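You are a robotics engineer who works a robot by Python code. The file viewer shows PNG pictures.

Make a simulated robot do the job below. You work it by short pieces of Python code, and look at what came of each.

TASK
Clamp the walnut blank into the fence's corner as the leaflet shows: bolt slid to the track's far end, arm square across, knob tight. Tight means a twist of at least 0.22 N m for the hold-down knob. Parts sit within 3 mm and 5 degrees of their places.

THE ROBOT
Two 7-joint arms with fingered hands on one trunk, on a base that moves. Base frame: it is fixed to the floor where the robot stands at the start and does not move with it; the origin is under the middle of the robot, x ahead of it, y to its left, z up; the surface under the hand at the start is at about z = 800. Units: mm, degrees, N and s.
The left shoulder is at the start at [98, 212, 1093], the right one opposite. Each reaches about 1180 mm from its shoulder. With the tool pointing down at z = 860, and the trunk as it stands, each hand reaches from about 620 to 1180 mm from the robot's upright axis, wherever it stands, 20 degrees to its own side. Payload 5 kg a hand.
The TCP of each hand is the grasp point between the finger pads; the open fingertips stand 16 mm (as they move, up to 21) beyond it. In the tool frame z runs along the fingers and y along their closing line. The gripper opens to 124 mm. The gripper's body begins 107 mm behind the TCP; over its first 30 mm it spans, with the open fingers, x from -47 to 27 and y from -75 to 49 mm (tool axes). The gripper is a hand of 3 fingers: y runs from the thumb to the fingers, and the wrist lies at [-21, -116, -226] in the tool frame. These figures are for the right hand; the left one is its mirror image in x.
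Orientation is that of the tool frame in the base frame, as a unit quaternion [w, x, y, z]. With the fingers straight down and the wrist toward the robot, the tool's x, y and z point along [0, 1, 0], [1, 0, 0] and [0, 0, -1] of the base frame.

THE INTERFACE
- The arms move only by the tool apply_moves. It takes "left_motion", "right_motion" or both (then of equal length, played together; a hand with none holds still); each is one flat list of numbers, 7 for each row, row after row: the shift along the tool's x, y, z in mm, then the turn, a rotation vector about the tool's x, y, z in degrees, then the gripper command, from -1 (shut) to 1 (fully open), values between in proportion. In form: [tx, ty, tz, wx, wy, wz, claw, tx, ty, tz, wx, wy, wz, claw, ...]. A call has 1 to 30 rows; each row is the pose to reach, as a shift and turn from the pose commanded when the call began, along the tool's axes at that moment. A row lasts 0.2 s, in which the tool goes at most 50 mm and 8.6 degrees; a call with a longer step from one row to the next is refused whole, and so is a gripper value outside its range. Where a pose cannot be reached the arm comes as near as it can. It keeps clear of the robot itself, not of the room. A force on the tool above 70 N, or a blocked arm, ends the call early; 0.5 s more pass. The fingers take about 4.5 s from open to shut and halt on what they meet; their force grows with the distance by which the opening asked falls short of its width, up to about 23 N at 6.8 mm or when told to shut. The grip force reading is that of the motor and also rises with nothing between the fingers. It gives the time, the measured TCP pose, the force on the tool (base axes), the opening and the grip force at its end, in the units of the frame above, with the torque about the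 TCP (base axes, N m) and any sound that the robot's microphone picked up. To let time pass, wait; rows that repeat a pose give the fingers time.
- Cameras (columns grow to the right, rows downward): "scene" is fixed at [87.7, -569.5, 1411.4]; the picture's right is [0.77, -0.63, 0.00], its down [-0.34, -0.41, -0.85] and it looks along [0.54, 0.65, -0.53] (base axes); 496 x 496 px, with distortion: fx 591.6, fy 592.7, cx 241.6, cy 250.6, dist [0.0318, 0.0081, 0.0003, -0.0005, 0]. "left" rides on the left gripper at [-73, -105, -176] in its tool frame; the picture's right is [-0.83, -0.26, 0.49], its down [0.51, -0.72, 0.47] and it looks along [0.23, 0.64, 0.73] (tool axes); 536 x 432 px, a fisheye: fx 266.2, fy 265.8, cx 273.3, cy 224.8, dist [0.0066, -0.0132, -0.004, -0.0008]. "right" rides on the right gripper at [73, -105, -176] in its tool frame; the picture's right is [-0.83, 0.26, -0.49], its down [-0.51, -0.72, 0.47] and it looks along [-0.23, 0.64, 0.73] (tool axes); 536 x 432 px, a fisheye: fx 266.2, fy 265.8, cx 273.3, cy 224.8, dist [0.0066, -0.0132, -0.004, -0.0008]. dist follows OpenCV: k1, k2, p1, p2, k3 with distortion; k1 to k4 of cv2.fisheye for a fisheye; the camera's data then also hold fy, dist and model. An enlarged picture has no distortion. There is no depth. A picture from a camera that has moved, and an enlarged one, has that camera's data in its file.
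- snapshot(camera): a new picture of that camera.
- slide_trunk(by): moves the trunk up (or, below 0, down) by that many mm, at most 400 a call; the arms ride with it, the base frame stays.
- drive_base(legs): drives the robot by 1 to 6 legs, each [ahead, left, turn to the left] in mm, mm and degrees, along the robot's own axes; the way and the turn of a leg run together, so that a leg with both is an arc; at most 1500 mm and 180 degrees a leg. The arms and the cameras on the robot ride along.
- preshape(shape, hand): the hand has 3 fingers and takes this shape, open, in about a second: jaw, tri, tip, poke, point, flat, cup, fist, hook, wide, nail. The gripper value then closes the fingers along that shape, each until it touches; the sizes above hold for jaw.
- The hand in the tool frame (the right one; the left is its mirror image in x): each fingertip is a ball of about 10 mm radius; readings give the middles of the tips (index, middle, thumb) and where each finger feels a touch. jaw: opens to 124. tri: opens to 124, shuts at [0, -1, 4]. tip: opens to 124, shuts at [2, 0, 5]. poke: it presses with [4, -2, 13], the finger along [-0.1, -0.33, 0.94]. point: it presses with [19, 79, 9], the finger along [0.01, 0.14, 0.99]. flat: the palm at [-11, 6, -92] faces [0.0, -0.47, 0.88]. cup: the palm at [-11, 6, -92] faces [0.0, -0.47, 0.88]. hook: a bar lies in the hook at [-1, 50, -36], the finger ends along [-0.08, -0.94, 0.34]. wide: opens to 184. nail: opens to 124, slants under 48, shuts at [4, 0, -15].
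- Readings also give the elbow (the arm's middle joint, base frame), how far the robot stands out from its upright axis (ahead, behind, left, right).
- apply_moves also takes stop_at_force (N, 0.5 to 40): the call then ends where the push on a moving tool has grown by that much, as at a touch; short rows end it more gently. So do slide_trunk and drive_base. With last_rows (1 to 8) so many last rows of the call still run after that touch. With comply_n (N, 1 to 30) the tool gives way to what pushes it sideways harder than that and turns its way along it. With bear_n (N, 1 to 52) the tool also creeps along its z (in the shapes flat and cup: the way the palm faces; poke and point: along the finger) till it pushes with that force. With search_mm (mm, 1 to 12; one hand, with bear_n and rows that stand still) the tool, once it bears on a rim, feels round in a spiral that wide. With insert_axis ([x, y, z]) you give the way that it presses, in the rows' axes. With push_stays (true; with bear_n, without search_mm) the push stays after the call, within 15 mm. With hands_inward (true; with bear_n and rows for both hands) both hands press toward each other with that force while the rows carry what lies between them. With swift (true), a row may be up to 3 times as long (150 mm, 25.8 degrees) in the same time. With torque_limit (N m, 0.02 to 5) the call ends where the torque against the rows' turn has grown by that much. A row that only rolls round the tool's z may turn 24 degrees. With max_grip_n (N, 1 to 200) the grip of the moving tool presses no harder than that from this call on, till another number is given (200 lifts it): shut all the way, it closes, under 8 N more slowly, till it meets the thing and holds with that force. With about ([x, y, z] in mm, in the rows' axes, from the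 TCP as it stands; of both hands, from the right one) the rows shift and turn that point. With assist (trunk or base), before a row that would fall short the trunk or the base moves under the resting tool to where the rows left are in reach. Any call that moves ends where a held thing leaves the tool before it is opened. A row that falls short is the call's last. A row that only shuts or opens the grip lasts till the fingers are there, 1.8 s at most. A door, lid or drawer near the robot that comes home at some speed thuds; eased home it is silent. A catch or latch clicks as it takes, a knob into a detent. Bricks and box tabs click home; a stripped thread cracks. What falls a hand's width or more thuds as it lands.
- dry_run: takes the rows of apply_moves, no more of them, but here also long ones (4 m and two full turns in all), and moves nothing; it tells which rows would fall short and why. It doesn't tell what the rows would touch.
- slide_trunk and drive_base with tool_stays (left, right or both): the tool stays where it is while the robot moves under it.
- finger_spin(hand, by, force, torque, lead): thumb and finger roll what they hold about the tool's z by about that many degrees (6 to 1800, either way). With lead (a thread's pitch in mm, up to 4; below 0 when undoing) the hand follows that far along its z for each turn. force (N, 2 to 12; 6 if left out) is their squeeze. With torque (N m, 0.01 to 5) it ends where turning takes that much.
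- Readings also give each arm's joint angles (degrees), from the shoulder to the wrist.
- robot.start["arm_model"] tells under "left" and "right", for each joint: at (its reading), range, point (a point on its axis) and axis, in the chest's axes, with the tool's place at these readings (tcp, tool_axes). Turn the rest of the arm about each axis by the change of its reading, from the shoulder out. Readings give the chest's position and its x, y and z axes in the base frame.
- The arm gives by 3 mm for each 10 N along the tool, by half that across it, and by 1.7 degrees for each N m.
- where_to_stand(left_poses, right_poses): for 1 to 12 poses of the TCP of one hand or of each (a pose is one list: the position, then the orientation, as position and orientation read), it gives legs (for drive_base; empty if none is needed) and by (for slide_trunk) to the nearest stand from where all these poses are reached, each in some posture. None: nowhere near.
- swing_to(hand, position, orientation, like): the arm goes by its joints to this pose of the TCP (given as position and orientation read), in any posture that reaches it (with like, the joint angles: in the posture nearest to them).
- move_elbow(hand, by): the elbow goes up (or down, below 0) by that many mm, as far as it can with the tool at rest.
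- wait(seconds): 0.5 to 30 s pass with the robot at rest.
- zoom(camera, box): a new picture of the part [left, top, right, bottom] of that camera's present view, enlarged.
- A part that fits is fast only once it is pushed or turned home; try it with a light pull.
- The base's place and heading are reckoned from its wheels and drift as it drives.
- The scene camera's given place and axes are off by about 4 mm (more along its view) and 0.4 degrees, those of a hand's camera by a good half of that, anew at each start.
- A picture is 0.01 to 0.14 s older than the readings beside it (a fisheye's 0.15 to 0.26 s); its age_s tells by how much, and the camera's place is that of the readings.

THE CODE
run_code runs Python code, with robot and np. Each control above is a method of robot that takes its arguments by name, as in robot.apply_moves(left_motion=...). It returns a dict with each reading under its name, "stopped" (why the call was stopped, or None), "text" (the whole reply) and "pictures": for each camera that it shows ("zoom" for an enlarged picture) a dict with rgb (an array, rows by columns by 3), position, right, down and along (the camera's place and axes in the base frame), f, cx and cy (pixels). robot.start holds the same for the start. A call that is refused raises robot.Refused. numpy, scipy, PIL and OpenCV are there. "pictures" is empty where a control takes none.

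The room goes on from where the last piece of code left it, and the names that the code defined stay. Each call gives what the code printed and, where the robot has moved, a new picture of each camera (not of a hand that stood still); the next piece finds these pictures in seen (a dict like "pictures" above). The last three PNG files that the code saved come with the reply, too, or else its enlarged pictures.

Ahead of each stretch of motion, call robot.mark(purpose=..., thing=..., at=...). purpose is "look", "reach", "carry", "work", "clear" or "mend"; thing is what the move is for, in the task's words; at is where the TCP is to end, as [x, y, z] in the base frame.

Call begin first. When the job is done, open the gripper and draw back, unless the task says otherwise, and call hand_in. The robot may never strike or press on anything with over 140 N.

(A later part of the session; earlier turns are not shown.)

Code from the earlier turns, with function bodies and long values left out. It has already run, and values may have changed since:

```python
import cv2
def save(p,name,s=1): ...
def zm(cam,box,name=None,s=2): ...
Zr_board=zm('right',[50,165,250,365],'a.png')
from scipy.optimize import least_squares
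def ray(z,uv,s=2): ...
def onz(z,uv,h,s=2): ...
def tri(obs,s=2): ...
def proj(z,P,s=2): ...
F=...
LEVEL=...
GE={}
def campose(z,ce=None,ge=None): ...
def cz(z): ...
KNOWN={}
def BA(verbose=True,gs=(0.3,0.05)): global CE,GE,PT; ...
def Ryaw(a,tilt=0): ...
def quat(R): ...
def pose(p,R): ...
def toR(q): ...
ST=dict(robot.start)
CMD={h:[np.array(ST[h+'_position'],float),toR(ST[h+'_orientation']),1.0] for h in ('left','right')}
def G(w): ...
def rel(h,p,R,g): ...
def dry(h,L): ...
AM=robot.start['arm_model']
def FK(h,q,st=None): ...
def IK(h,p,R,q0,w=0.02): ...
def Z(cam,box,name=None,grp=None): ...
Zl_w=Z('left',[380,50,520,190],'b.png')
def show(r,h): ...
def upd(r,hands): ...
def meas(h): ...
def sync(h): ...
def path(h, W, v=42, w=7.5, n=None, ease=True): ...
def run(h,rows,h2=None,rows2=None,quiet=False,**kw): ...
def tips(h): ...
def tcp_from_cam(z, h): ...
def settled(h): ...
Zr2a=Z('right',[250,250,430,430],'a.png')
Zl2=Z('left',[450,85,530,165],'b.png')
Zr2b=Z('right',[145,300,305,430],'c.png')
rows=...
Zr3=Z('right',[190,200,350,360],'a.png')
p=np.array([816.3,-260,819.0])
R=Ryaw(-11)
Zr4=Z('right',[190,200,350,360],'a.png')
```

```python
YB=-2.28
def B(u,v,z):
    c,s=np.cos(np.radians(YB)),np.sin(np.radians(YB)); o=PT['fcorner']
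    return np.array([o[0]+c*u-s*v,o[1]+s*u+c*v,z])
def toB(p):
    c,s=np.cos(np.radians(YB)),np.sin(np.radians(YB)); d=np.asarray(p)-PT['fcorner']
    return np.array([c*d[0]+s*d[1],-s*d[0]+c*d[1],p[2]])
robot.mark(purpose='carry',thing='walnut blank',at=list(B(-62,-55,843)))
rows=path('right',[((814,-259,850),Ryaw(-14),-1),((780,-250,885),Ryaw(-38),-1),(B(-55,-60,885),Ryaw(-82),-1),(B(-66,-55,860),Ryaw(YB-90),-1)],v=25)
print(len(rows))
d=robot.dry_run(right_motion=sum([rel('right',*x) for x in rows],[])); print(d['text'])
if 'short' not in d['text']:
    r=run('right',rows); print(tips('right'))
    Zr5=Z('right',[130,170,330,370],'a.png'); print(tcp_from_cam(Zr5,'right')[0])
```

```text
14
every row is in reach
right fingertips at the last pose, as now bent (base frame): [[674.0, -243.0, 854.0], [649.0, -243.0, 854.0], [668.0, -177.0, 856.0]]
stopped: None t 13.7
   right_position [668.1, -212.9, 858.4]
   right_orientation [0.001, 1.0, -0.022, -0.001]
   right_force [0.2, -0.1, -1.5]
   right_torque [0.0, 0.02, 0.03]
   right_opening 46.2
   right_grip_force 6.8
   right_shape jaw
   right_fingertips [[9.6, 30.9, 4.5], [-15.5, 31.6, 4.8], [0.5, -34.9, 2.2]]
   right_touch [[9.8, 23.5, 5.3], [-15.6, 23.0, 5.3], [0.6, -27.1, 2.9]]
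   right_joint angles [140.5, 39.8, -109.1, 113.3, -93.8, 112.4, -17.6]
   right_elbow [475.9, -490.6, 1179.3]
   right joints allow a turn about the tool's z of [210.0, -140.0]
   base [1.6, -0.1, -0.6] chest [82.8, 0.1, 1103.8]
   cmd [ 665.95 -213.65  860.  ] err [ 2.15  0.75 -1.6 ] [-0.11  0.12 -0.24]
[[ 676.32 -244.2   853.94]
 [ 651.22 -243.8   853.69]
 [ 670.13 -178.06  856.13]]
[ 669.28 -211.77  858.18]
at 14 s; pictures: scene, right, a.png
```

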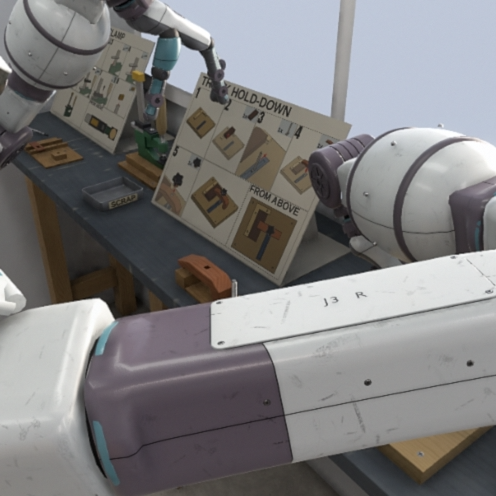

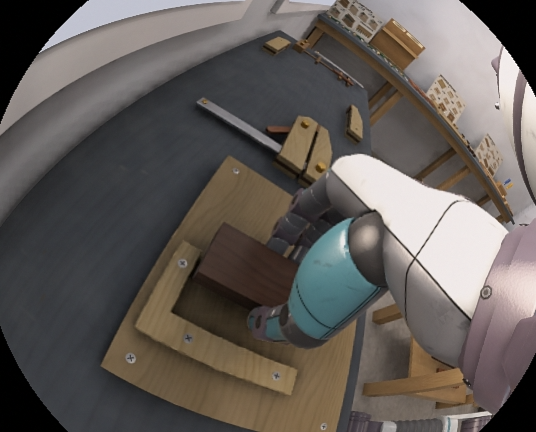

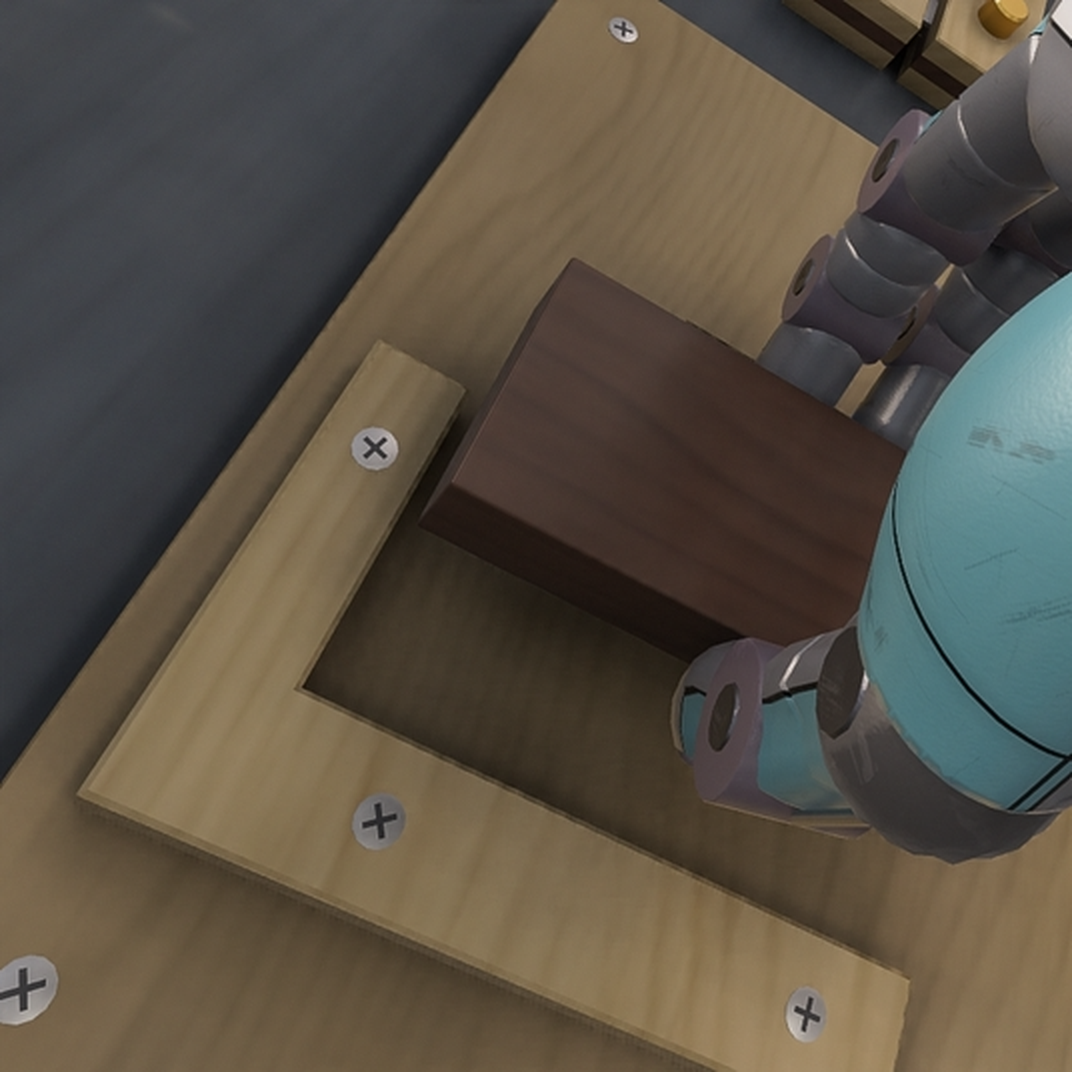

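```python
F['scr_fl']+=[(Zr5,(24,989))];F['f2']+=[(Zr5,(379,821))];F['f3']+=[(Zr5,(375,448))];F['f1']+=[(Zr5,(806.5,1014))];F['scr_fr']+=[(Zr5,(623,29))]
Zr5b=Z('right',[265,362,335,432],'a.png')
print(proj(cz(Zr5b),[PT['scr_nl'],PT['f1']]))
BA(verbose=['scr_fl','scr_nl','f1','f2','f3','fcorner','t_fl','bb_nl','bolt_top'],gs=(0.8,0.1))
zt=tcp_from_cam(Zr5,'right')[0][2]
for uv in [(454,485),(573,257)]: print(toB(onz(cz(Zr5),uv,zt+3.4)))
print(toB(onz(cz(Zr5),(418,524),zt+3.4-21.3)))
for uv in [(302,687),(908,977),(466,390)]: print('fence',toB(onz(cz(Zr5),uv,833.9)))
print(toB(tcp_from_cam(Zr5,'right')[0]))
```

```text
[[798.01 901.61]
 [255.46 139.79]]
scene [-4.08  1.5   5.28  0.27  0.    0.1 ]
left [ 0.85 -0.88 -3.82  0.21 -0.03 -0.01]
right [-0.44 -1.67 -3.1  -0.04 -0.12 -0.18]
l0 [-0.05 -0.04 -0.23  0.05 -0.01  0.01]
l2 [ 0.23 -0.15 -0.03  0.01 -0.   -0.01]
r0 [-0.06  0.26  0.28 -0.08  0.03  0.05]
r1 [ 0.08 -0.04 -0.53 -0.06  0.01 -0.04]
r2 [-0.47 -0.02  0.81 -0.03  0.01  0.1 ]
r5 [ 0.35 -0.57 -0.81  0.21 -0.1  -0.24]
scr_nl [ 563.75 -106.69  825.24] [0.83 0.85 0.79] [0.6, 0.3, 0.3, 0.3]
scr_fl [ 747.43 -114.3   825.23] [0.76 0.76 0.79] [0.7, 1.1, 0.1, 0.6, 0.7, 2.0]
f1 [ 634.2  -143.38  835.17] [0.8  0.78 0.75] [1.1, 0.5, 0.7, 0.9]
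f2 [ 714.2  -146.87  835.17] [0.75 0.75 0.75] [0.6, 0.7, 0.8, 1.3, 0.4, 0.7]
f3 [ 741.88 -201.06  835.18] [0.76 0.78 0.74] [1.2, 0.7, 1.2, 0.5, 0.7, 0.3, 0.7]
fcorner [ 733.78 -160.6   833.87] [0.75 0.76 0.75] [0.4, 0.4, 0.3]
t_fl [ 695.31 -242.39  824.37] [0.78 0.8  0.77] [0.6, 1.6, 0.6, 1.2]
bolt_top [571.8   45.76 867.98] [0.89 0.89 0.87] [1.4, 1.1, 1.0]
bb_nl [ 820.21 -105.84  800.76] [0.85 0.82 0.68] [0.6, 0.2, 1.0, 0.9]
[ -3.25 -28.97 861.58]
[ -2.6  -78.82 861.58]
[ -3.01 -29.33 840.28]
fence [  0.09   0.03 833.9 ]
fence [-119.56    1.17  833.9 ]
fence [  0.69 -59.33 833.9 ]
[-62.42 -53.69 858.18]
at 14 s; pictures: a.png
```

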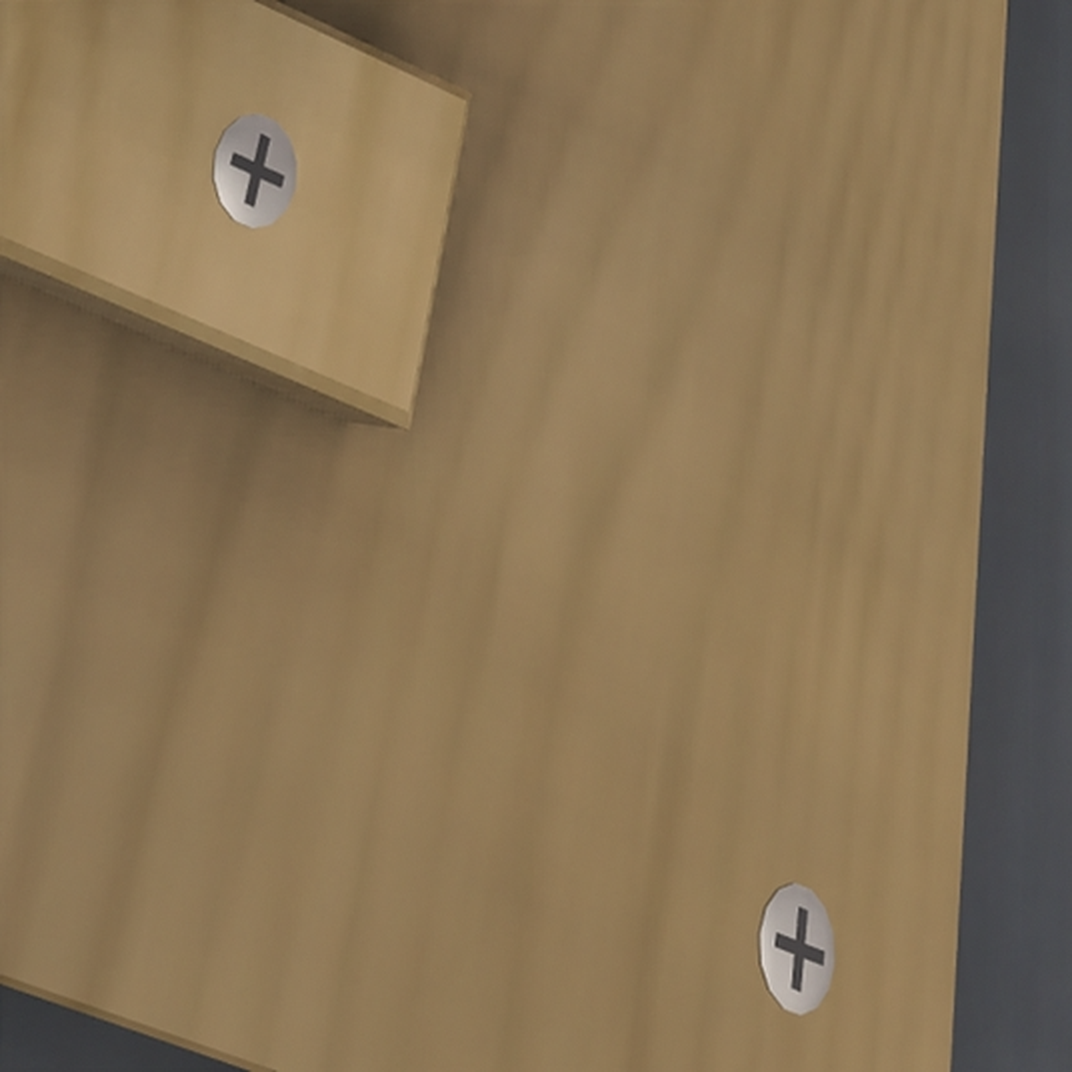

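```python
F['scr_nl']+=[(Zr5b,(799,949))];F['f1']+=[(Zr5b,(257,170))]
U=np.array([np.cos(np.radians(YB)),np.sin(np.radians(YB)),0]);V=np.array([-U[1],U[0],0]);W=np.array([0,0,1.])
p0,R0,_=CMD['right']
robot.mark(purpose='carry',thing='walnut blank',at=list(B(-62,-54,843)))
rows=[(p0-W*d,R0,-1) for d in (4,8,11,13,14.5,16,17,18,19)]
r=run('right',rows,stop_at_force=2.5); print(tips('right'))
Zr6=Z('right',[130,170,330,370],'a.png'); print(toB(tcp_from_cam(Zr6,'right')[0]))
```

```text
stopped: stopped in row 9 (right hand): the force on the tool changed by as much as was asked; the commanded pose now lies on the row's line, as far along as the tool got t 16.1
   right_position [666.5, -211.3, 842.2]
   right_orientation [0.0, 1.0, -0.021, -0.002]
   right_force [0.9, 0.1, 0.1]
   right_torque [0.0, 0.0, -0.03]
   right_opening 46.0
   right_grip_force 7.0
   right_shape jaw
   right_fingertips [[9.6, 30.9, 4.5], [-15.5, 31.6, 4.8], [0.5, -34.9, 2.2]]
   right_touch [[8.5, 22.9, 4.9], [-16.1, 22.4, 5.2], [0.5, -27.4, 3.1]]
   right_joint angles [145.4, 37.7, -117.0, 113.4, -91.5, 106.2, -16.8]
   right_elbow [479.5, -480.4, 1209.2]
   right joints allow a turn about the tool's z of [210.0, -140.0]
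   stopped in row 9 (right hand) the force on the tool changed by as much as was asked; the commanded pose now lies on the row's line, as far along as the tool got
   base [1.6, -0.1, -0.6] chest [82.8, 0.1, 1103.5]
   cmd [ 666.5 -211.3  842.2] err [0. 0. 0.] [0. 0. 0.]
[[ 674.78 -242.58  837.66]
 [ 649.67 -242.22  837.46]
 [ 668.46 -176.45  840.  ]]
[-63.25 -52.38 843.82]
at 16 s; pictures: scene, right, a.png
```

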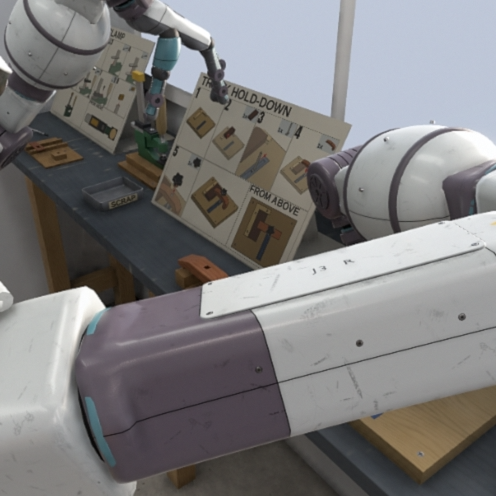

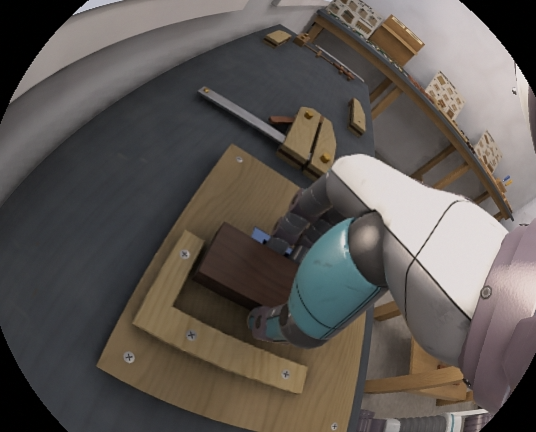

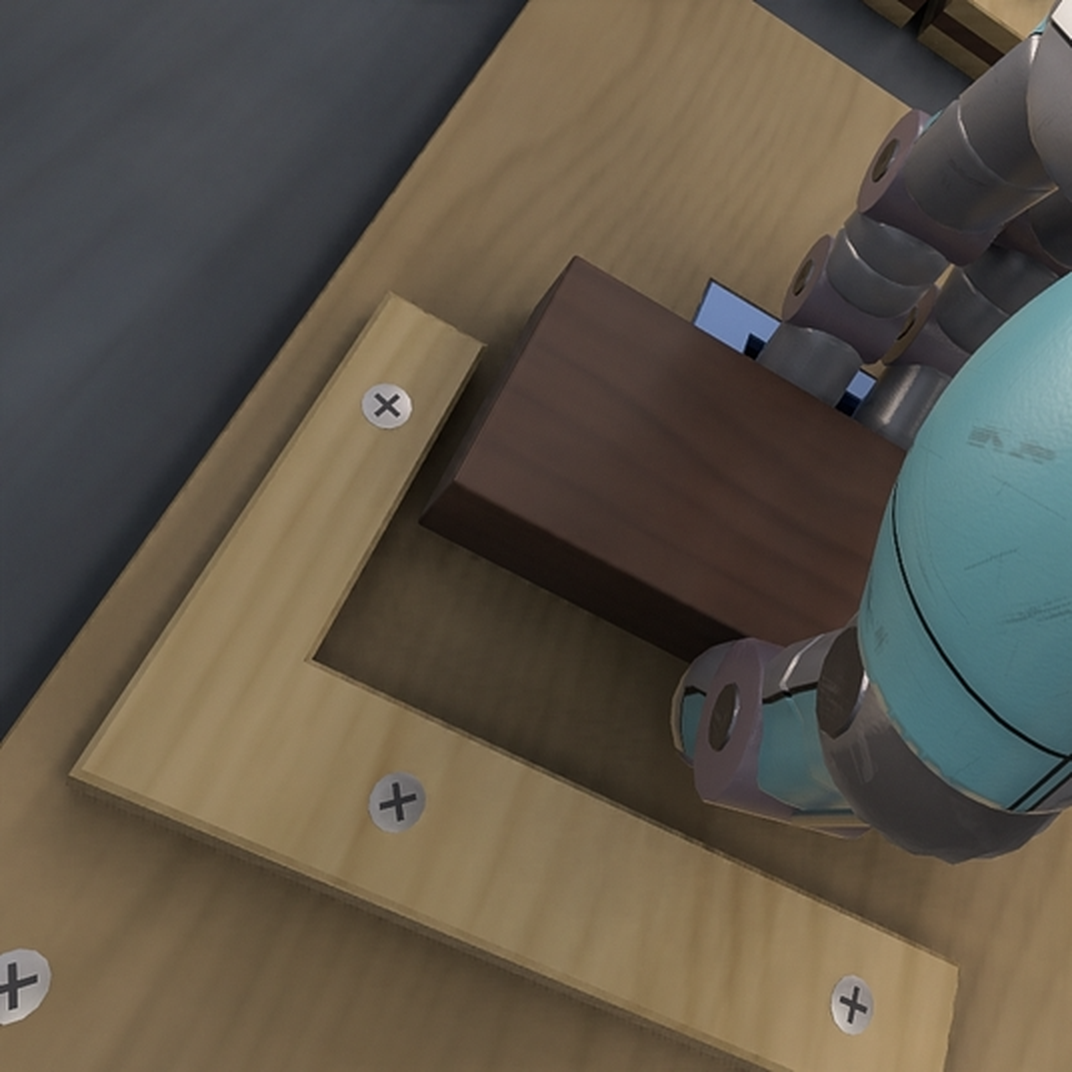

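```python
def run(h,rows,h2=None,rows2=None,quiet=False,**kw):
    import re
    a={h+'_motion':sum([rel(h,*x) for x in rows],[])}
    if h2: a[h2+'_motion']=sum([rel(h2,*x) for x in rows2],[])
    r=robot.apply_moves(**a,**kw); upd(r,[h])
    for hh,rw in ((h,rows),(h2,rows2)):
        if not hh: continue
        old=list(CMD[hh])
        CMD[hh]=[np.array(rw[-1][0],float),rw[-1][1],rw[-1][2]]
        if r['stopped'] and "row's line" in r['stopped']:
            i=int(re.search(r'row (\d+)',r['stopped']).group(1))-1
            a0=np.array(old[0] if i==0 else rw[i-1][0]); a1=np.array(rw[i][0]); d=a1-a0
            if np.linalg.norm(d)>1e-6:
                d/=np.linalg.norm(d); CMD[hh]=[a0+d*((meas(hh)[0]-a0)@d),rw[i][1],rw[i][2]]
            else: sync(hh)
        elif r['stopped'] or 'bear_n' in kw or 'comply_n' in kw: sync(hh)
        if not quiet: show(r,hh); print('   cmd',CMD[hh][0],'err',meas(hh)[0]-CMD[hh][0],(meas(hh)[1]*CMD[hh][1].inv()).as_rotvec(degrees=True))
    return r
p0,_,_=CMD['right']; R0=Ryaw(YB-90); CMD['right'][1]=R0
ft=np.array([0,39,5.]); f0=p0+R0.apply(ft)
def byfinger(f,t): R=Ryaw(YB-90,t); return (f-R.apply(ft),R,G(58))
rows=[(p0,R0,G(58)),byfinger(f0+V*1,4),byfinger(f0+V*3,8)]
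for d in (7,11.5,16,20.5,25,28,30,32,33.5,35,36.5,38):
    rows.append(byfinger(f0+V*d+U*min(d-3,30)*0.24,8))
robot.mark(purpose='work',thing='walnut blank',at=list(rows[-4][0]))
d=robot.dry_run(right_motion=sum([rel('right',*x) for x in rows],[])); print(d['text'])
if 'short' not in d['text']:
    r=run('right',rows,stop_at_force=4); print([toB(t) for t in tips('right')])
    Zr7=Z('right',[120,190,320,390],'a.png'); print(toB(tcp_from_cam(Zr7,'right')[0]))
```

```text
every row is in reach
right fingertips at the last pose, as now bent (base frame): [[683.0, -206.0, 838.0], [658.0, -206.0, 838.0], [677.0, -140.0, 850.0]]
stopped: None t 20.4
   right_position [676.9, -175.4, 847.7]
   right_orientation [-0.068, 0.997, -0.021, 0.001]
   right_force [0.3, -2.7, 1.0]
   right_torque [-0.05, 0.0, 0.01]
   right_opening 58.9
   right_grip_force 0.1
   right_shape jaw
   right_fingertips [[8.8, 39.9, 5.1], [-16.7, 40.8, 4.3], [-0.2, -40.1, 5.0]]
   right_touch [[8.7, 31.9, 5.3], [-15.9, 31.7, 6.0], None]
   right_joint angles [143.9, 38.0, -113.0, 112.1, -89.5, 102.1, -17.3]
   right_elbow [479.8, -482.3, 1203.1]
   right joints allow a turn about the tool's z of [210.0, -140.0]
   base [1.6, -0.1, -0.6] chest [82.8, -0.2, 1103.5]
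   cmd [ 675.16 -174.69  847.58] err [ 1.74 -0.71  0.12] [-0.2   0.06 -0.13]
[array([-47.54, -55.91, 837.22]), array([-73.05, -56.85, 837.92]), array([-56.35,  23.36, 848.19])]
[-55.28 -18.16 848.  ]
at 20 s; pictures: scene, right, a.png
```

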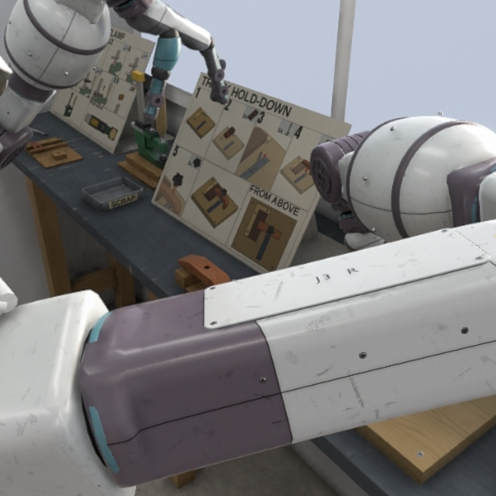

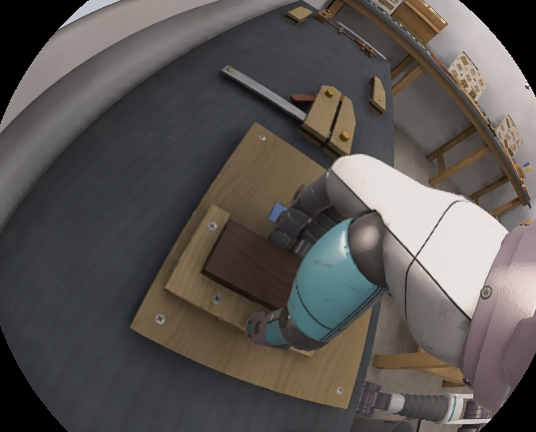

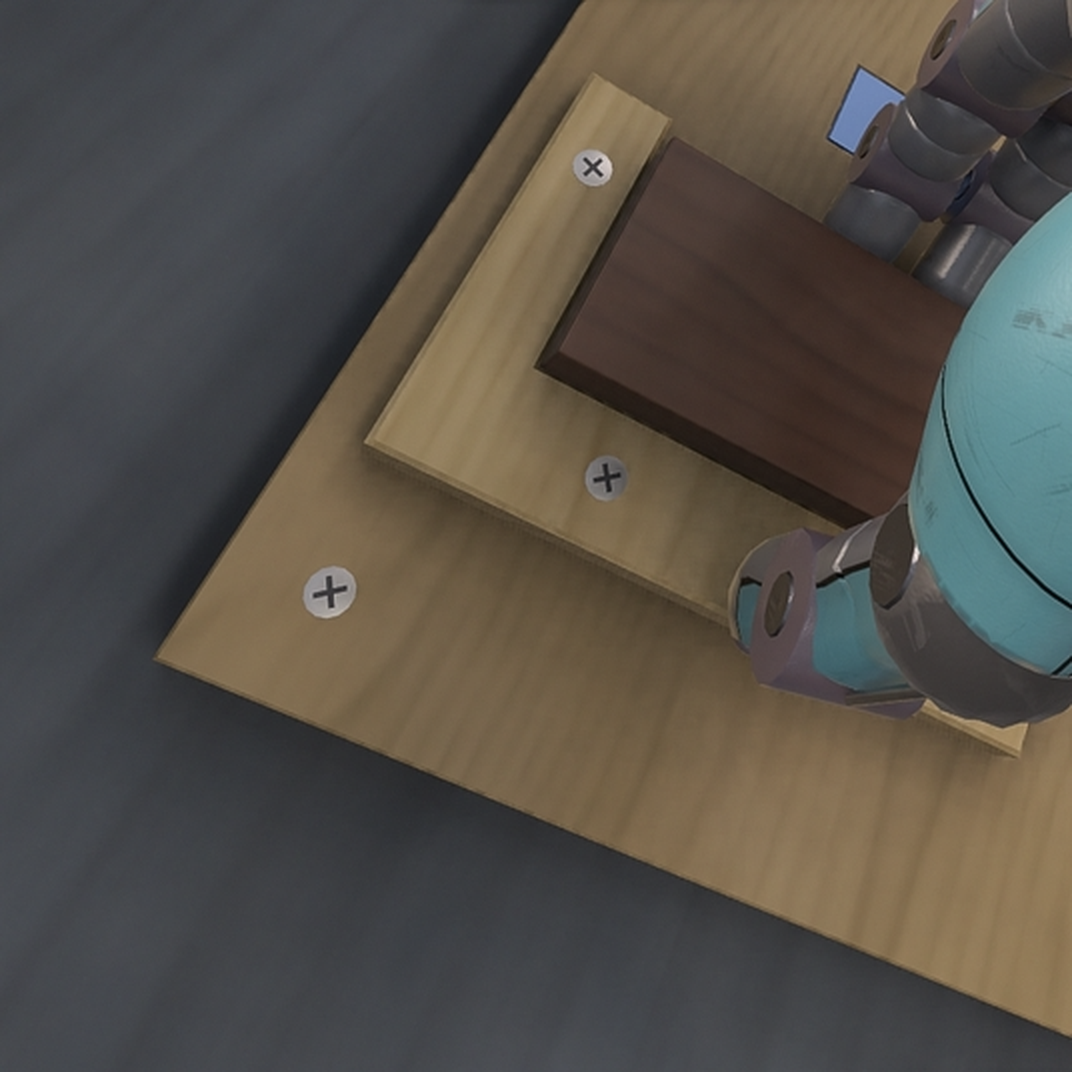

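```python
def pnp(obs,gs=(1.0,0.15)):
    # obs: (picture, uv, 3D point); refines that picture group's pose
    g=obs[0][0]['grp']
    def f(e):
        GE[g]=e; r=[]
        for z,uv,P in obs: r+=list((proj(cz(z),P)-uv)/1.2)
        return np.r_[r,e/np.repeat(gs,3)]
    s=least_squares(f,np.zeros(6)); f(s.x); print(g,s.x,'res px',(s.fun[:-6]*1.2).round(1))
pnp([(Zr7,(330,591),PT['scr_fl']),(Zr7,(607,477),PT['f2']),(Zr7,(593,167),PT['f3']),(Zr7,(860,65),PT['t_fr']),(Zr7,(827,138),PT['t_fl'])])
for uv in [(559,353),(673,136),(880,513),(950,298)]: print(toB(onz(cz(Zr7),uv,846.1)))
Zr7b=Z('right',[185,205,265,305],'a.png')
Zl7=Z('left',[470,135,534,199],'b.png')
```

```text
r7 [-0.25  0.01  1.44  0.02 -0.02 -0.01] res px [ 0.6 -0.4 -0.7  0.3  0.5  0.2 -0.8  0.   0.1 -0.1]
[ -0.73   0.13 846.1 ]
[ -0.27 -49.53 846.1 ]
[-69.13  -1.34 846.1 ]
[-69.03 -50.04 846.1 ]
at 20 s; pictures: a.png, b.png
```

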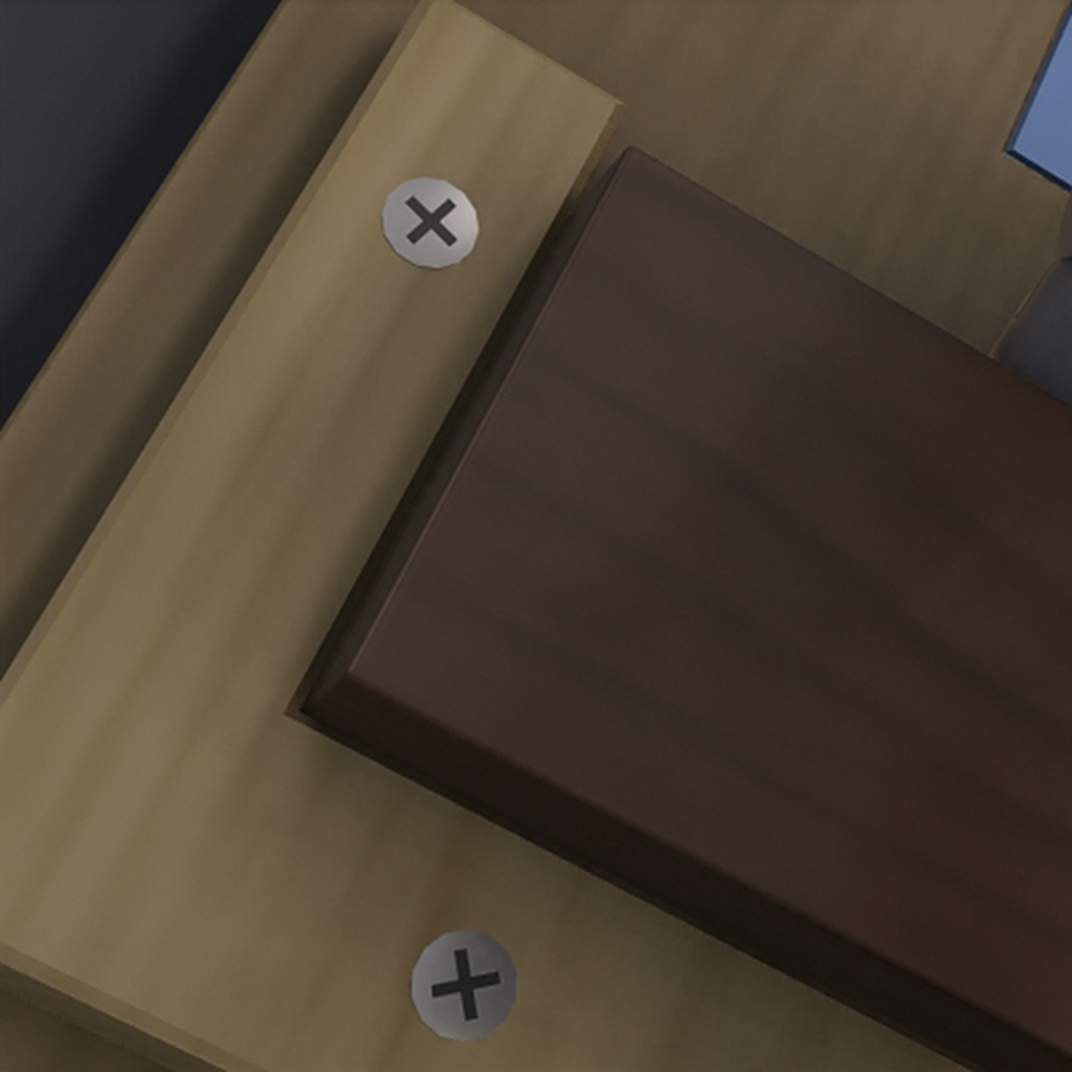

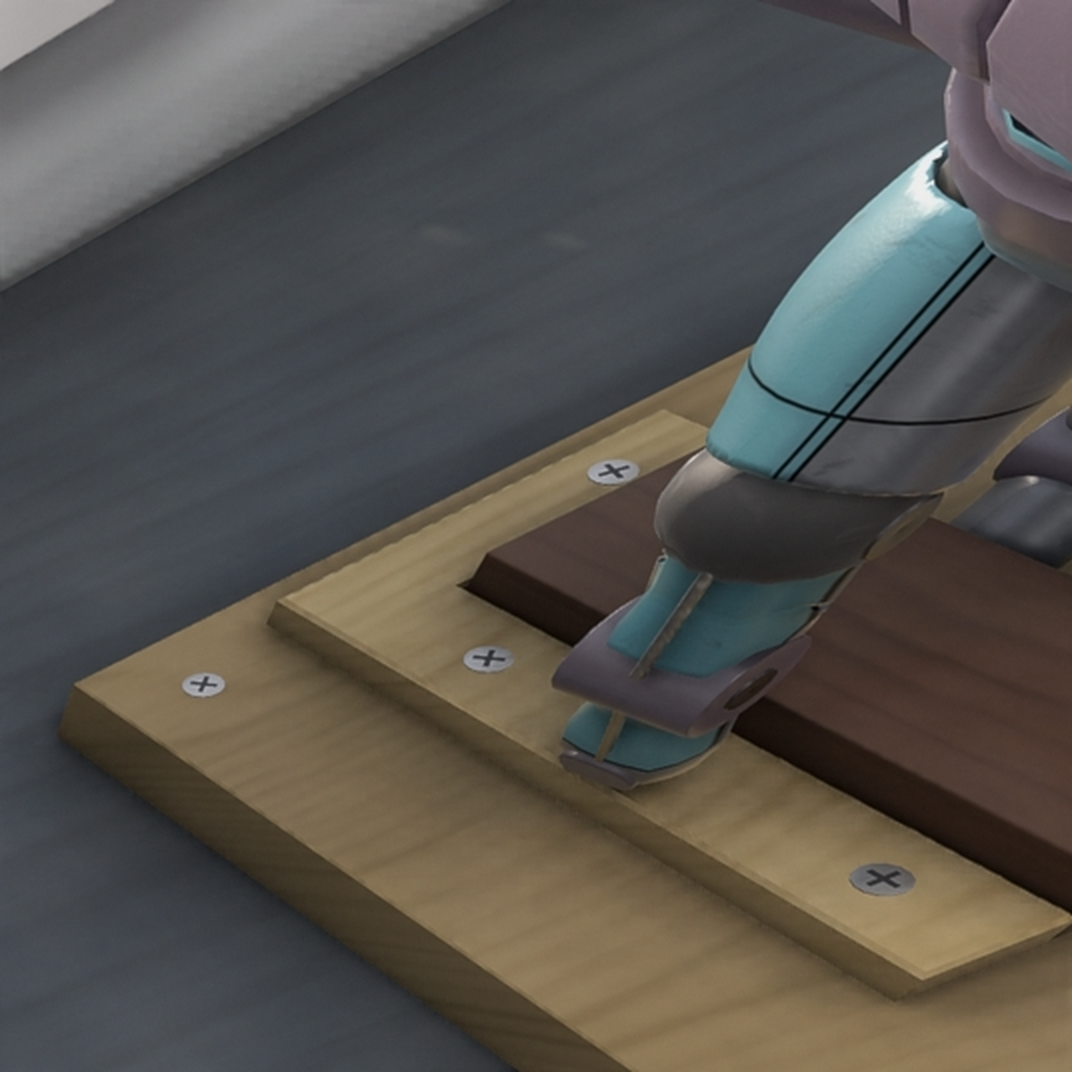

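```python
def rawray(p,c,uv):
    K=np.array([[p['f'],0,p['cx']],[0,p['fy'],p['cy']],[0,0,1]]); pt=np.array([[uv]],float)
    n=(cv2.fisheye.undistortPoints(pt,K,p['dist']) if p['model']=='fisheye' else cv2.undistortPoints(pt,K,p['dist']))[0,0]
    z=dict(p);z.update(f=1,cx=0,cy=0,cam=c); return cz(z),n
z,n=rawray(robot.start['pictures']['scene'],'scene',(152,203)); print('leaflet bottom left',onz(z,n,801,s=1))
for uv in [(234,343),(310,365),(250,305),(279,257),(325,400)]:
    z,n=rawray(robot.start['pictures']['right'],'right',uv); print('clamp etc',onz(z,n,820,s=1))
def IKe(h,p,R,q0,ez):
    lo,hi=np.array(AM[h]['range']).T; lo=lo-20; hi=hi+20
    def f(q):
        a,b,pts=FK(h,q); return np.r_[a-p,3*(b*R.inv()).as_rotvec(degrees=True),0.3*(pts[3][2]-ez),0.002*(q-q0)]
    s=least_squares(f,q0,bounds=(lo,hi)); return s.x,np.linalg.norm(s.fun[:6])
for p,a in [((572,46,850),-45),((577,-250,860),-45),((678,-254,860),-45),((575,122,845),-2),((678,-254,865),-2),((570,-12,835),-30),((678,-254,900),-30),((678,-254,900),-110)]:
    for ez in (900,1000,1100,1200):
        q,e=IKe('left',np.array(p),Ryaw(a),np.array(ST['left_joint angles']),ez); print(p,a,q.round(),round(e,1),FK('left',q)[2][3:6].round().tolist())
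for p,a in [((760,-500,960),25),((720,-480,960),20)]:
    for ez in (900,1000,1100,1200):
        q,e=IKe('right',np.array(p),Ryaw(a),np.array(robot.start['right_joint angles']),ez); print('R',p,a,q.round(),round(e,1),FK('right',q)[2][3:6].round().tolist())
    dry('right',[((676,-190,900),Ryaw(-90)),(p,Ryaw(a))])
    c=np.array(p)+Ryaw(a).apply([73,-105,-176]); C=Ryaw(a).apply([[-0.83,0.26,-0.49],[-0.51,-0.72,0.47],[-0.23,0.64,0.73]])
    for T in [(577,-250,825),(678,-254,870),(678,-254,900),(572,46,850)]:
        q=C@(np.array(T)-c); th=np.arccos(q[2]/np.linalg.norm(q)); print('   cam',c.round(),T,(np.array([273,225])+266*th*q[:2]/np.linalg.norm(q[:2])).round())
```

```text
leaflet bottom left [681.06 473.62 801.  ]
clamp etc [ 616.07 -408.47  820.  ]
clamp etc [ 631.76 -578.52  820.  ]
clamp etc [ 698.52 -412.72  820.  ]
clamp etc [ 832.21 -439.    820.  ]
clamp etc [ 567.45 -637.89  820.  ]
(572, 46, 850) -45 [ 89.  46. -52. 136.  59. -83.  31.] 0.0 [[397.0, 535.0, 900.0], [455.0, 412.0, 952.0], [505.0, 143.0, 1075.0]]
(572, 46, 850) -45 [107.  52. -72. 136.  62. -71.  38.] 0.0 [[406.0, 568.0, 1000.0], [462.0, 435.0, 1022.0], [505.0, 143.0, 1075.0]]
(572, 46, 850) -45 [128.  54. -95. 136.  63. -59.  45.] 0.0 [[412.0, 575.0, 1100.0], [466.0, 440.0, 1092.0], [505.0, 143.0, 1075.0]]
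(572, 46, 850) -45 [ 148.   50. -117.  136.   63.  -47.   53.] 0.0 [[413.0, 558.0, 1200.0], [467.0, 428.0, 1161.0], [505.0, 143.0, 1075.0]]
(577, -250, 860) -45 [101.   8. -68. 116.  44. -92.  46.] 0.0 [[537.0, 248.0, 900.0], [551.0, 113.0, 953.0], [510.0, -153.0, 1085.0]]
(577, -250, 860) -45 [114.  12. -80. 116.  52. -81.  56.] 0.0 [[565.0, 278.0, 1000.0], [571.0, 135.0, 1024.0], [510.0, -153.0, 1085.0]]
(577, -250, 860) -45 [127.  13. -92. 116.  57. -70.  64.] 0.0 [[573.0, 285.0, 1100.0], [577.0, 140.0, 1095.0], [510.0, -153.0, 1085.0]]
(577, -250, 860) -45 [ 140.   11. -104.  116.   62.  -58.   72.] 0.0 [[563.0, 272.0, 1200.0], [569.0, 130.0, 1167.0], [510.0, -153.0, 1085.0]]
(678, -254, 860) -45 [100.   7. -63. 103.  45. -87.  35.] 0.0 [[538.0, 239.0, 900.0], [584.0, 110.0, 951.0], [611.0, -157.0, 1085.0]]
(678, -254, 860) -45 [114.  12. -78. 103.  55. -75.  44.] 0.0 [[566.0, 275.0, 1000.0], [604.0, 137.0, 1023.0], [611.0, -157.0, 1085.0]]
(678, -254, 860) -45 [127.  13. -92. 103.  62. -63.  52.] 0.0 [[573.0, 284.0, 1100.0], [610.0, 143.0, 1096.0], [611.0, -157.0, 1085.0]]
(678, -254, 860) -45 [ 140.   11. -106.  103.   69.  -50.   59.] 0.0 [[563.0, 268.0, 1200.0], [602.0, 132.0, 1168.0], [611.0, -157.0, 1085.0]]
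(575, 122, 845) -2 [  88.   48.  -52.  142.   42. -104.   69.] 0.0 [[381.0, 549.0, 900.0], [431.0, 421.0, 951.0], [460.0, 147.0, 1070.0]]
(575, 122, 845) -2 [107.  54. -73. 142.  47. -94.  79.] 0.0 [[393.0, 580.0, 1000.0], [439.0, 443.0, 1020.0], [460.0, 147.0, 1070.0]]
(575, 122, 845) -2 [128.  55. -96. 142.  50. -84.  88.] 0.0 [[400.0, 585.0, 1100.0], [443.0, 447.0, 1089.0], [460.0, 147.0, 1070.0]]
(575, 122, 845) -2 [ 149.   52. -118.  142.   52.  -73.   97.] 0.0 [[402.0, 567.0, 1200.0], [445.0, 434.0, 1159.0], [460.0, 147.0, 1070.0]]
(678, -254, 865) -2 [ 100.   -1.  -65.  101.   27. -111.   72.] 0.0 [[537.0, 170.0, 900.0], [568.0, 38.0, 952.0], [563.0, -229.0, 1090.0]]
(678, -254, 865) -2 [ 114.    3.  -79.  101.   42. -102.   85.] 0.0 [[570.0, 205.0, 1000.0], [592.0, 63.0, 1025.0], [563.0, -229.0, 1090.0]]
(678, -254, 865) -2 [127.   5. -91. 101.  54. -92.  95.] 0.0 [[579.0, 214.0, 1100.0], [598.0, 70.0, 1097.0], [563.0, -229.0, 1090.0]]
(678, -254, 865) -2 [ 140.    3. -104.  101.   64.  -80.  102.] 0.0 [[566.0, 201.0, 1200.0], [589.0, 60.0, 1170.0], [563.0, -229.0, 1090.0]]
(570, -12, 835) -30 [ 95.  37. -62. 136.  46. -92.  54.] 0.0 [[450.0, 476.0, 900.0], [484.0, 342.0, 947.0], [480.0, 64.0, 1060.0]]
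(570, -12, 835) -30 [111.  42. -79. 136.  50. -81.  63.] 0.0 [[469.0, 503.0, 1000.0], [497.0, 361.0, 1016.0], [480.0, 64.0, 1060.0]]
(570, -12, 835) -30 [128.  42. -97. 136.  52. -71.  72.] 0.0 [[478.0, 506.0, 1100.0], [503.0, 363.0, 1086.0], [480.0, 64.0, 1060.0]]
(570, -12, 835) -30 [ 144.   39. -114.  136.   52.  -60.   81.] 0.0 [[478.0, 485.0, 1200.0], [503.0, 348.0, 1156.0], [480.0, 64.0, 1060.0]]
(678, -254, 900) -30 [100.   2. -59. 104.  37. -99.  46.] 0.0 [[539.0, 200.0, 900.0], [577.0, 76.0, 964.0], [588.0, -178.0, 1125.0]]
(678, -254, 900) -30 [114.   8. -73. 104.  49. -88.  58.] 0.0 [[569.0, 247.0, 1000.0], [599.0, 109.0, 1037.0], [588.0, -178.0, 1125.0]]
(678, -254, 900) -30 [127.  11. -87. 104.  58. -77.  66.] 0.0 [[576.0, 264.0, 1100.0], [604.0, 122.0, 1109.0], [588.0, -178.0, 1125.0]]
(678, -254, 900) -30 [ 140.   10. -100.  104.   66.  -65.   73.] 0.0 [[564.0, 258.0, 1200.0], [596.0, 117.0, 1181.0], [588.0, -178.0, 1125.0]]
(678, -254, 900) -110 [ 99.  -2. -48.  83.  78. -96. -38.] 0.0 [[537.0, 172.0, 900.0], [622.0, 70.0, 960.0], [738.0, -152.0, 1126.0]]
(678, -254, 900) -110 [113.   7. -68.  83.  97. -78. -37.] 0.0 [[569.0, 238.0, 1000.0], [646.0, 118.0, 1034.0], [738.0, -152.0, 1126.0]]
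(678, -254, 900) -110 [127.  10. -87.  83. 114. -64. -42.] 0.0 [[576.0, 259.0, 1100.0], [651.0, 135.0, 1108.0], [738.0, -152.0, 1126.0]]
(678, -254, 900) -110 [ 140.    9. -105.   83.  134.  -52.  -51.] 0.0 [[565.0, 249.0, 1200.0], [643.0, 127.0, 1183.0], [738.0, -152.0, 1126.0]]
R (760, -500, 960) 25 [  79.   52.   -4.   95. -112.   97. -192.] 0.1 [[326.0, -589.0, 900.0], [446.0, -601.0, 982.0], [664.0, -568.0, 1186.0]]
R (760, -500, 960) 25 [  88.   68.  -29.   95.  -97.   79. -188.] 0.0 [[270.0, -651.0, 1000.0], [405.0, -647.0, 1055.0], [664.0, -568.0, 1186.0]]
R (760, -500, 960) 25 [ 127.   77.  -80.   95.  -84.   64. -187.] 0.0 [[241.0, -670.0, 1100.0], [384.0, -661.0, 1128.0], [664.0, -568.0, 1186.0]]
R (760, -500, 960) 25 [ 174.   72. -139.   95.  -70.   51. -191.] 0.0 [[231.0, -660.0, 1200.0], [377.0, -654.0, 1201.0], [664.0, -568.0, 1186.0]]
right right hand would fall short: row 2 (row 2: joint 7 at its end (1 is at the shoulder); short by 24.0 mm and 8.0 degrees; another posture of the arm reaches the last pose; with assist the robot looks for a place from which the rows are in reach)
right fingertips at the last pose, as now bent (base frame): [[792.0, -476.0, 955.0], [803.0, -499.0, 955.0], [724.0, -518.0, 956.0]]
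   cam [ 634. -478. 1136.] (577, -250, 825) [  1. 222.]
   cam [ 634. -478. 1136.] (678, -254, 870) [ 61. 169.]
   cam [ 634. -478. 1136.] (678, -254, 900) [ 58. 151.]
   cam [ 634. -478. 1136.] (572, 46, 850) [-24.  86.]
R (720, -480, 960) 20 [  73.   56.   -2.  104. -111.   95. -182.] 0.0 [[287.0, -610.0, 900.0], [406.0, -607.0, 984.0], [619.0, -540.0, 1186.0]]
R (720, -480, 960) 20 [  80.   72.  -23.  104.  -99.   78. -177.] 0.0 [[235.0, -663.0, 1000.0], [369.0, -645.0, 1057.0], [619.0, -540.0, 1186.0]]
R (720, -480, 960) 20 [ 127.   81.  -80.  104.  -89.   64. -176.] 0.0 [[207.0, -679.0, 1100.0], [348.0, -657.0, 1129.0], [619.0, -540.0, 1186.0]]
R (720, -480, 960) 20 [ 187.   75. -150.  104.  -78.   50. -178.] 0.0 [[195.0, -669.0, 1200.0], [340.0, -650.0, 1201.0], [619.0, -540.0, 1186.0]]
right right hand would fall short: row 2 (row 2: joint 7 at its end (1 is at the shoulder); short by 5.0 mm and 2.0 degrees; another posture of the arm reaches the last pose; with assist the robot looks for a place from which the rows are in reach)
right fingertips at the last pose, as now bent (base frame): [[754.0, -459.0, 955.0], [763.0, -482.0, 955.0], [682.0, -495.0, 956.0]]
   cam [ 596. -447. 1136.] (577, -250, 825) [ 21. 236.]
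   cam [ 596. -447. 1136.] (678, -254, 870) [ 83. 177.]
   cam [ 596. -447. 1136.] (678, -254, 900) [ 81. 160.]
   cam [ 596. -447. 1136.] (572, 46, 850) [-27.  97.]
at 20 s; pictures: scene
```

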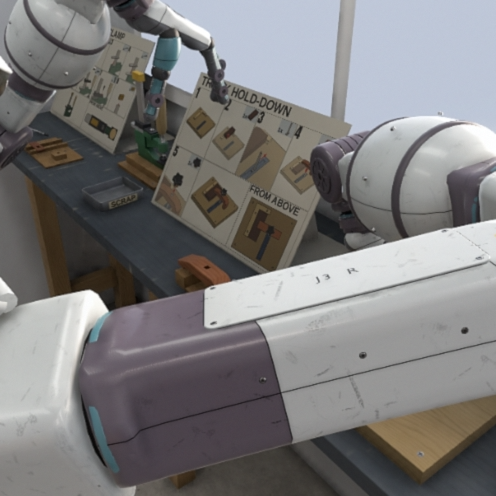

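```python
robot.mark(purpose='reach',thing='bolt',at=[571.8,45.8,852])
r=robot.preshape(shape='tri',hand='left'); upd(r,['left']); print(r['left_fingertips'],r['left_opening'])
p0,R0,g0=CMD['right']
WR=[(p0-V*7+W*1,R0,g0),(p0-V*9+W*32,R0,g0),((690,-300,945),Ryaw(-60),g0),((710,-500,940),Ryaw(3),g0)]
r1=[(p0-V*4,R0,g0),(p0-V*7.5+W*3,R0,g0),(p0-V*8+W*14,R0,g0),(p0-V*9+W*34,R0,g0)]
sv=CMD['right']; CMD['right']=list(r1[-1]); r2=path('right',WR[2:],v=40); CMD['right']=sv
rowsR=r1+r2
rowsL=path('left',[((595,120,1010),Ryaw(-25),G(60)),((571.8,45.8,900),Ryaw(-45),G(30))],n=len(rowsR))
print(len(rowsR),len(rowsL))
d=robot.dry_run(right_motion=sum([rel('right',*x) for x in rowsR],[]),left_motion=sum([rel('left',*x) for x in rowsL],[])); print(d['text'])
if 'short' not in d['text']:
    r=run('left',rowsL,'right',rowsR); print(tips('left'))
```

```text
[[-12.9, 70.9, 4.2], [11.8, 71.2, 4.9], [0.0, -71.8, 2.1]] 122.1
19 19
every row is in reach
left fingertips at the last pose, as now bent (base frame): [[613.0, -12.0, 896.0], [630.0, 5.0, 895.0], [521.0, 97.0, 898.0]]
right fingertips at the last pose, as now bent (base frame): [[748.0, -491.0, 935.0], [750.0, -514.0, 935.0], [670.0, -503.0, 936.0]]
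stopped: None t 25.6
   left_position [572.8, 48.7, 899.1]
   left_orientation [0.001, 0.924, 0.383, 0.001]
   left_force [0.3, 1.1, 0.5]
   left_torque [0.02, 0.01, 0.0]
   left_opening 29.8
   left_grip_force 0.0
   left_shape tri
   left_fingertips [[-11.7, 25.4, 4.8], [12.9, 24.7, 4.3], [-0.2, -26.5, 3.9]]
   left_joint angles [98.4, 46.9, -54.0, 135.7, 65.7, -83.1, 34.2]
   left_elbow [415.7, 542.5, 948.7]
   left joints allow a turn about the tool's z of [220.0, -120.0]
   right joints allow a turn about the tool's z of [330.0, -10.0]
   base [1.6, -0.1, -0.6] chest [82.8, 0.0, 1103.3]
   cmd [571.8  45.8 900. ] err [ 1.   2.9 -0.9] [-0.06 -0.15  0.03]
stopped: None t 25.6
   right_position [710.9, -502.2, 939.4]
   right_orientation [-0.002, 0.688, 0.725, 0.001]
   right_force [-0.1, 0.1, 0.0]
   right_torque [0.0, 0.0, 0.02]
   right_opening 57.7
   right_grip_force 0.1
   right_shape jaw
   right_fingertips [[8.5, 37.8, 5.0], [-15.2, 39.2, 4.3], [-0.2, -40.1, 5.0]]
   right_joint angles [147.7, 83.5, -104.5, 108.6, -100.1, 61.8, -154.9]
   right_elbow [183.7, -685.5, 1117.7]
   left joints allow a turn about the tool's z of [220.0, -120.0]
   right joints allow a turn about the tool's z of [330.0, -10.0]
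   base [1.6, -0.1, -0.6] chest [82.8, 0.0, 1103.3]
   cmd [ 710. -500.  940.] err [ 0.9 -2.2 -0.6] [ 0.24  0.09 -0.  ]
[[582.51  22.47 894.35]
 [599.4   40.36 894.88]
 [553.92  67.28 895.13]]
at 26 s; pictures: scene, right, left
```

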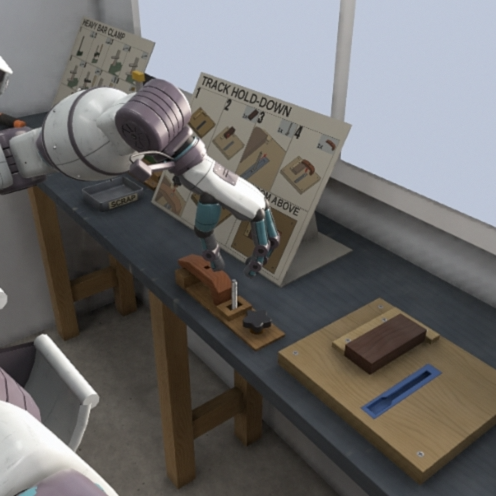

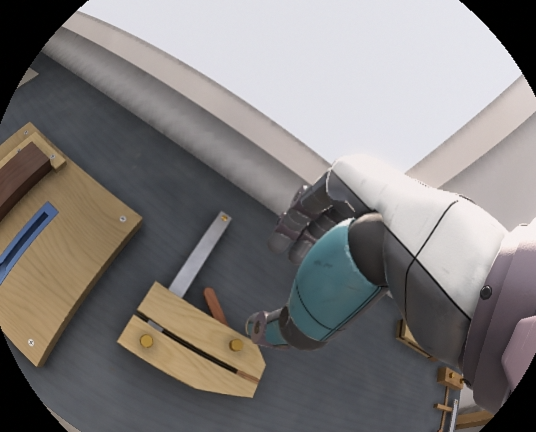

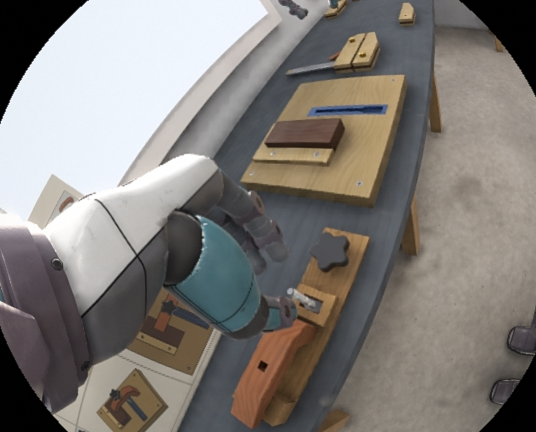

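```python
Zl8a=Z('left',[270,220,380,330],'a.png')
Zl8b=Z('left',[235,60,410,210],'b.png')
Zl8c=Z('left',[220,310,340,430],'c.png')
print(tcp_from_cam(Zl8a,'left')[0])
for z,ks in ((Zl8a,['bolt_top','tray_nr','tray_fr','pk_nl','pk_nr','pk_fr','pk_fl']),(Zl8b,['scr_nl','scr_fl','scr_nr','scr_fr','f1','f2','f3','t_nl','t_nr','t_fl','t_fr']),(Zl8c,['h_nl','h_fl','h_fr','h_nr'])):
    for k in ks: print(k,proj(cz(z),PT[k]))
```

```text
[571.52  47.76 899.3 ]
bolt_top [168.95 611.52]
tray_nr [893.95 138.89]
tray_fr [480.37  52.47]
pk_nl [427.92 832.39]
pk_nr [477.09 712.89]
pk_fr [290.85 636.1 ]
pk_fl [246.24 754.9 ]
scr_nl [643.27 871.71]
scr_fl [106.87 827.58]
scr_nr [912.3  235.26]
scr_fr [378.04 349.61]
f1 [426.16 730.27]
f2 [209.16 727.29]
f3 [211.07 604.72]
t_nl [823.18 475.22]
t_nr [850.76 410.28]
t_fl [383.95 523.91]
t_fr [412.13 471.42]
h_nl [411.42 437.41]
h_fl [364.45 402.69]
h_fr [391.49 338.56]
h_nr [438.07 372.73]
at 26 s; pictures: a.png, b.png, c.png
```

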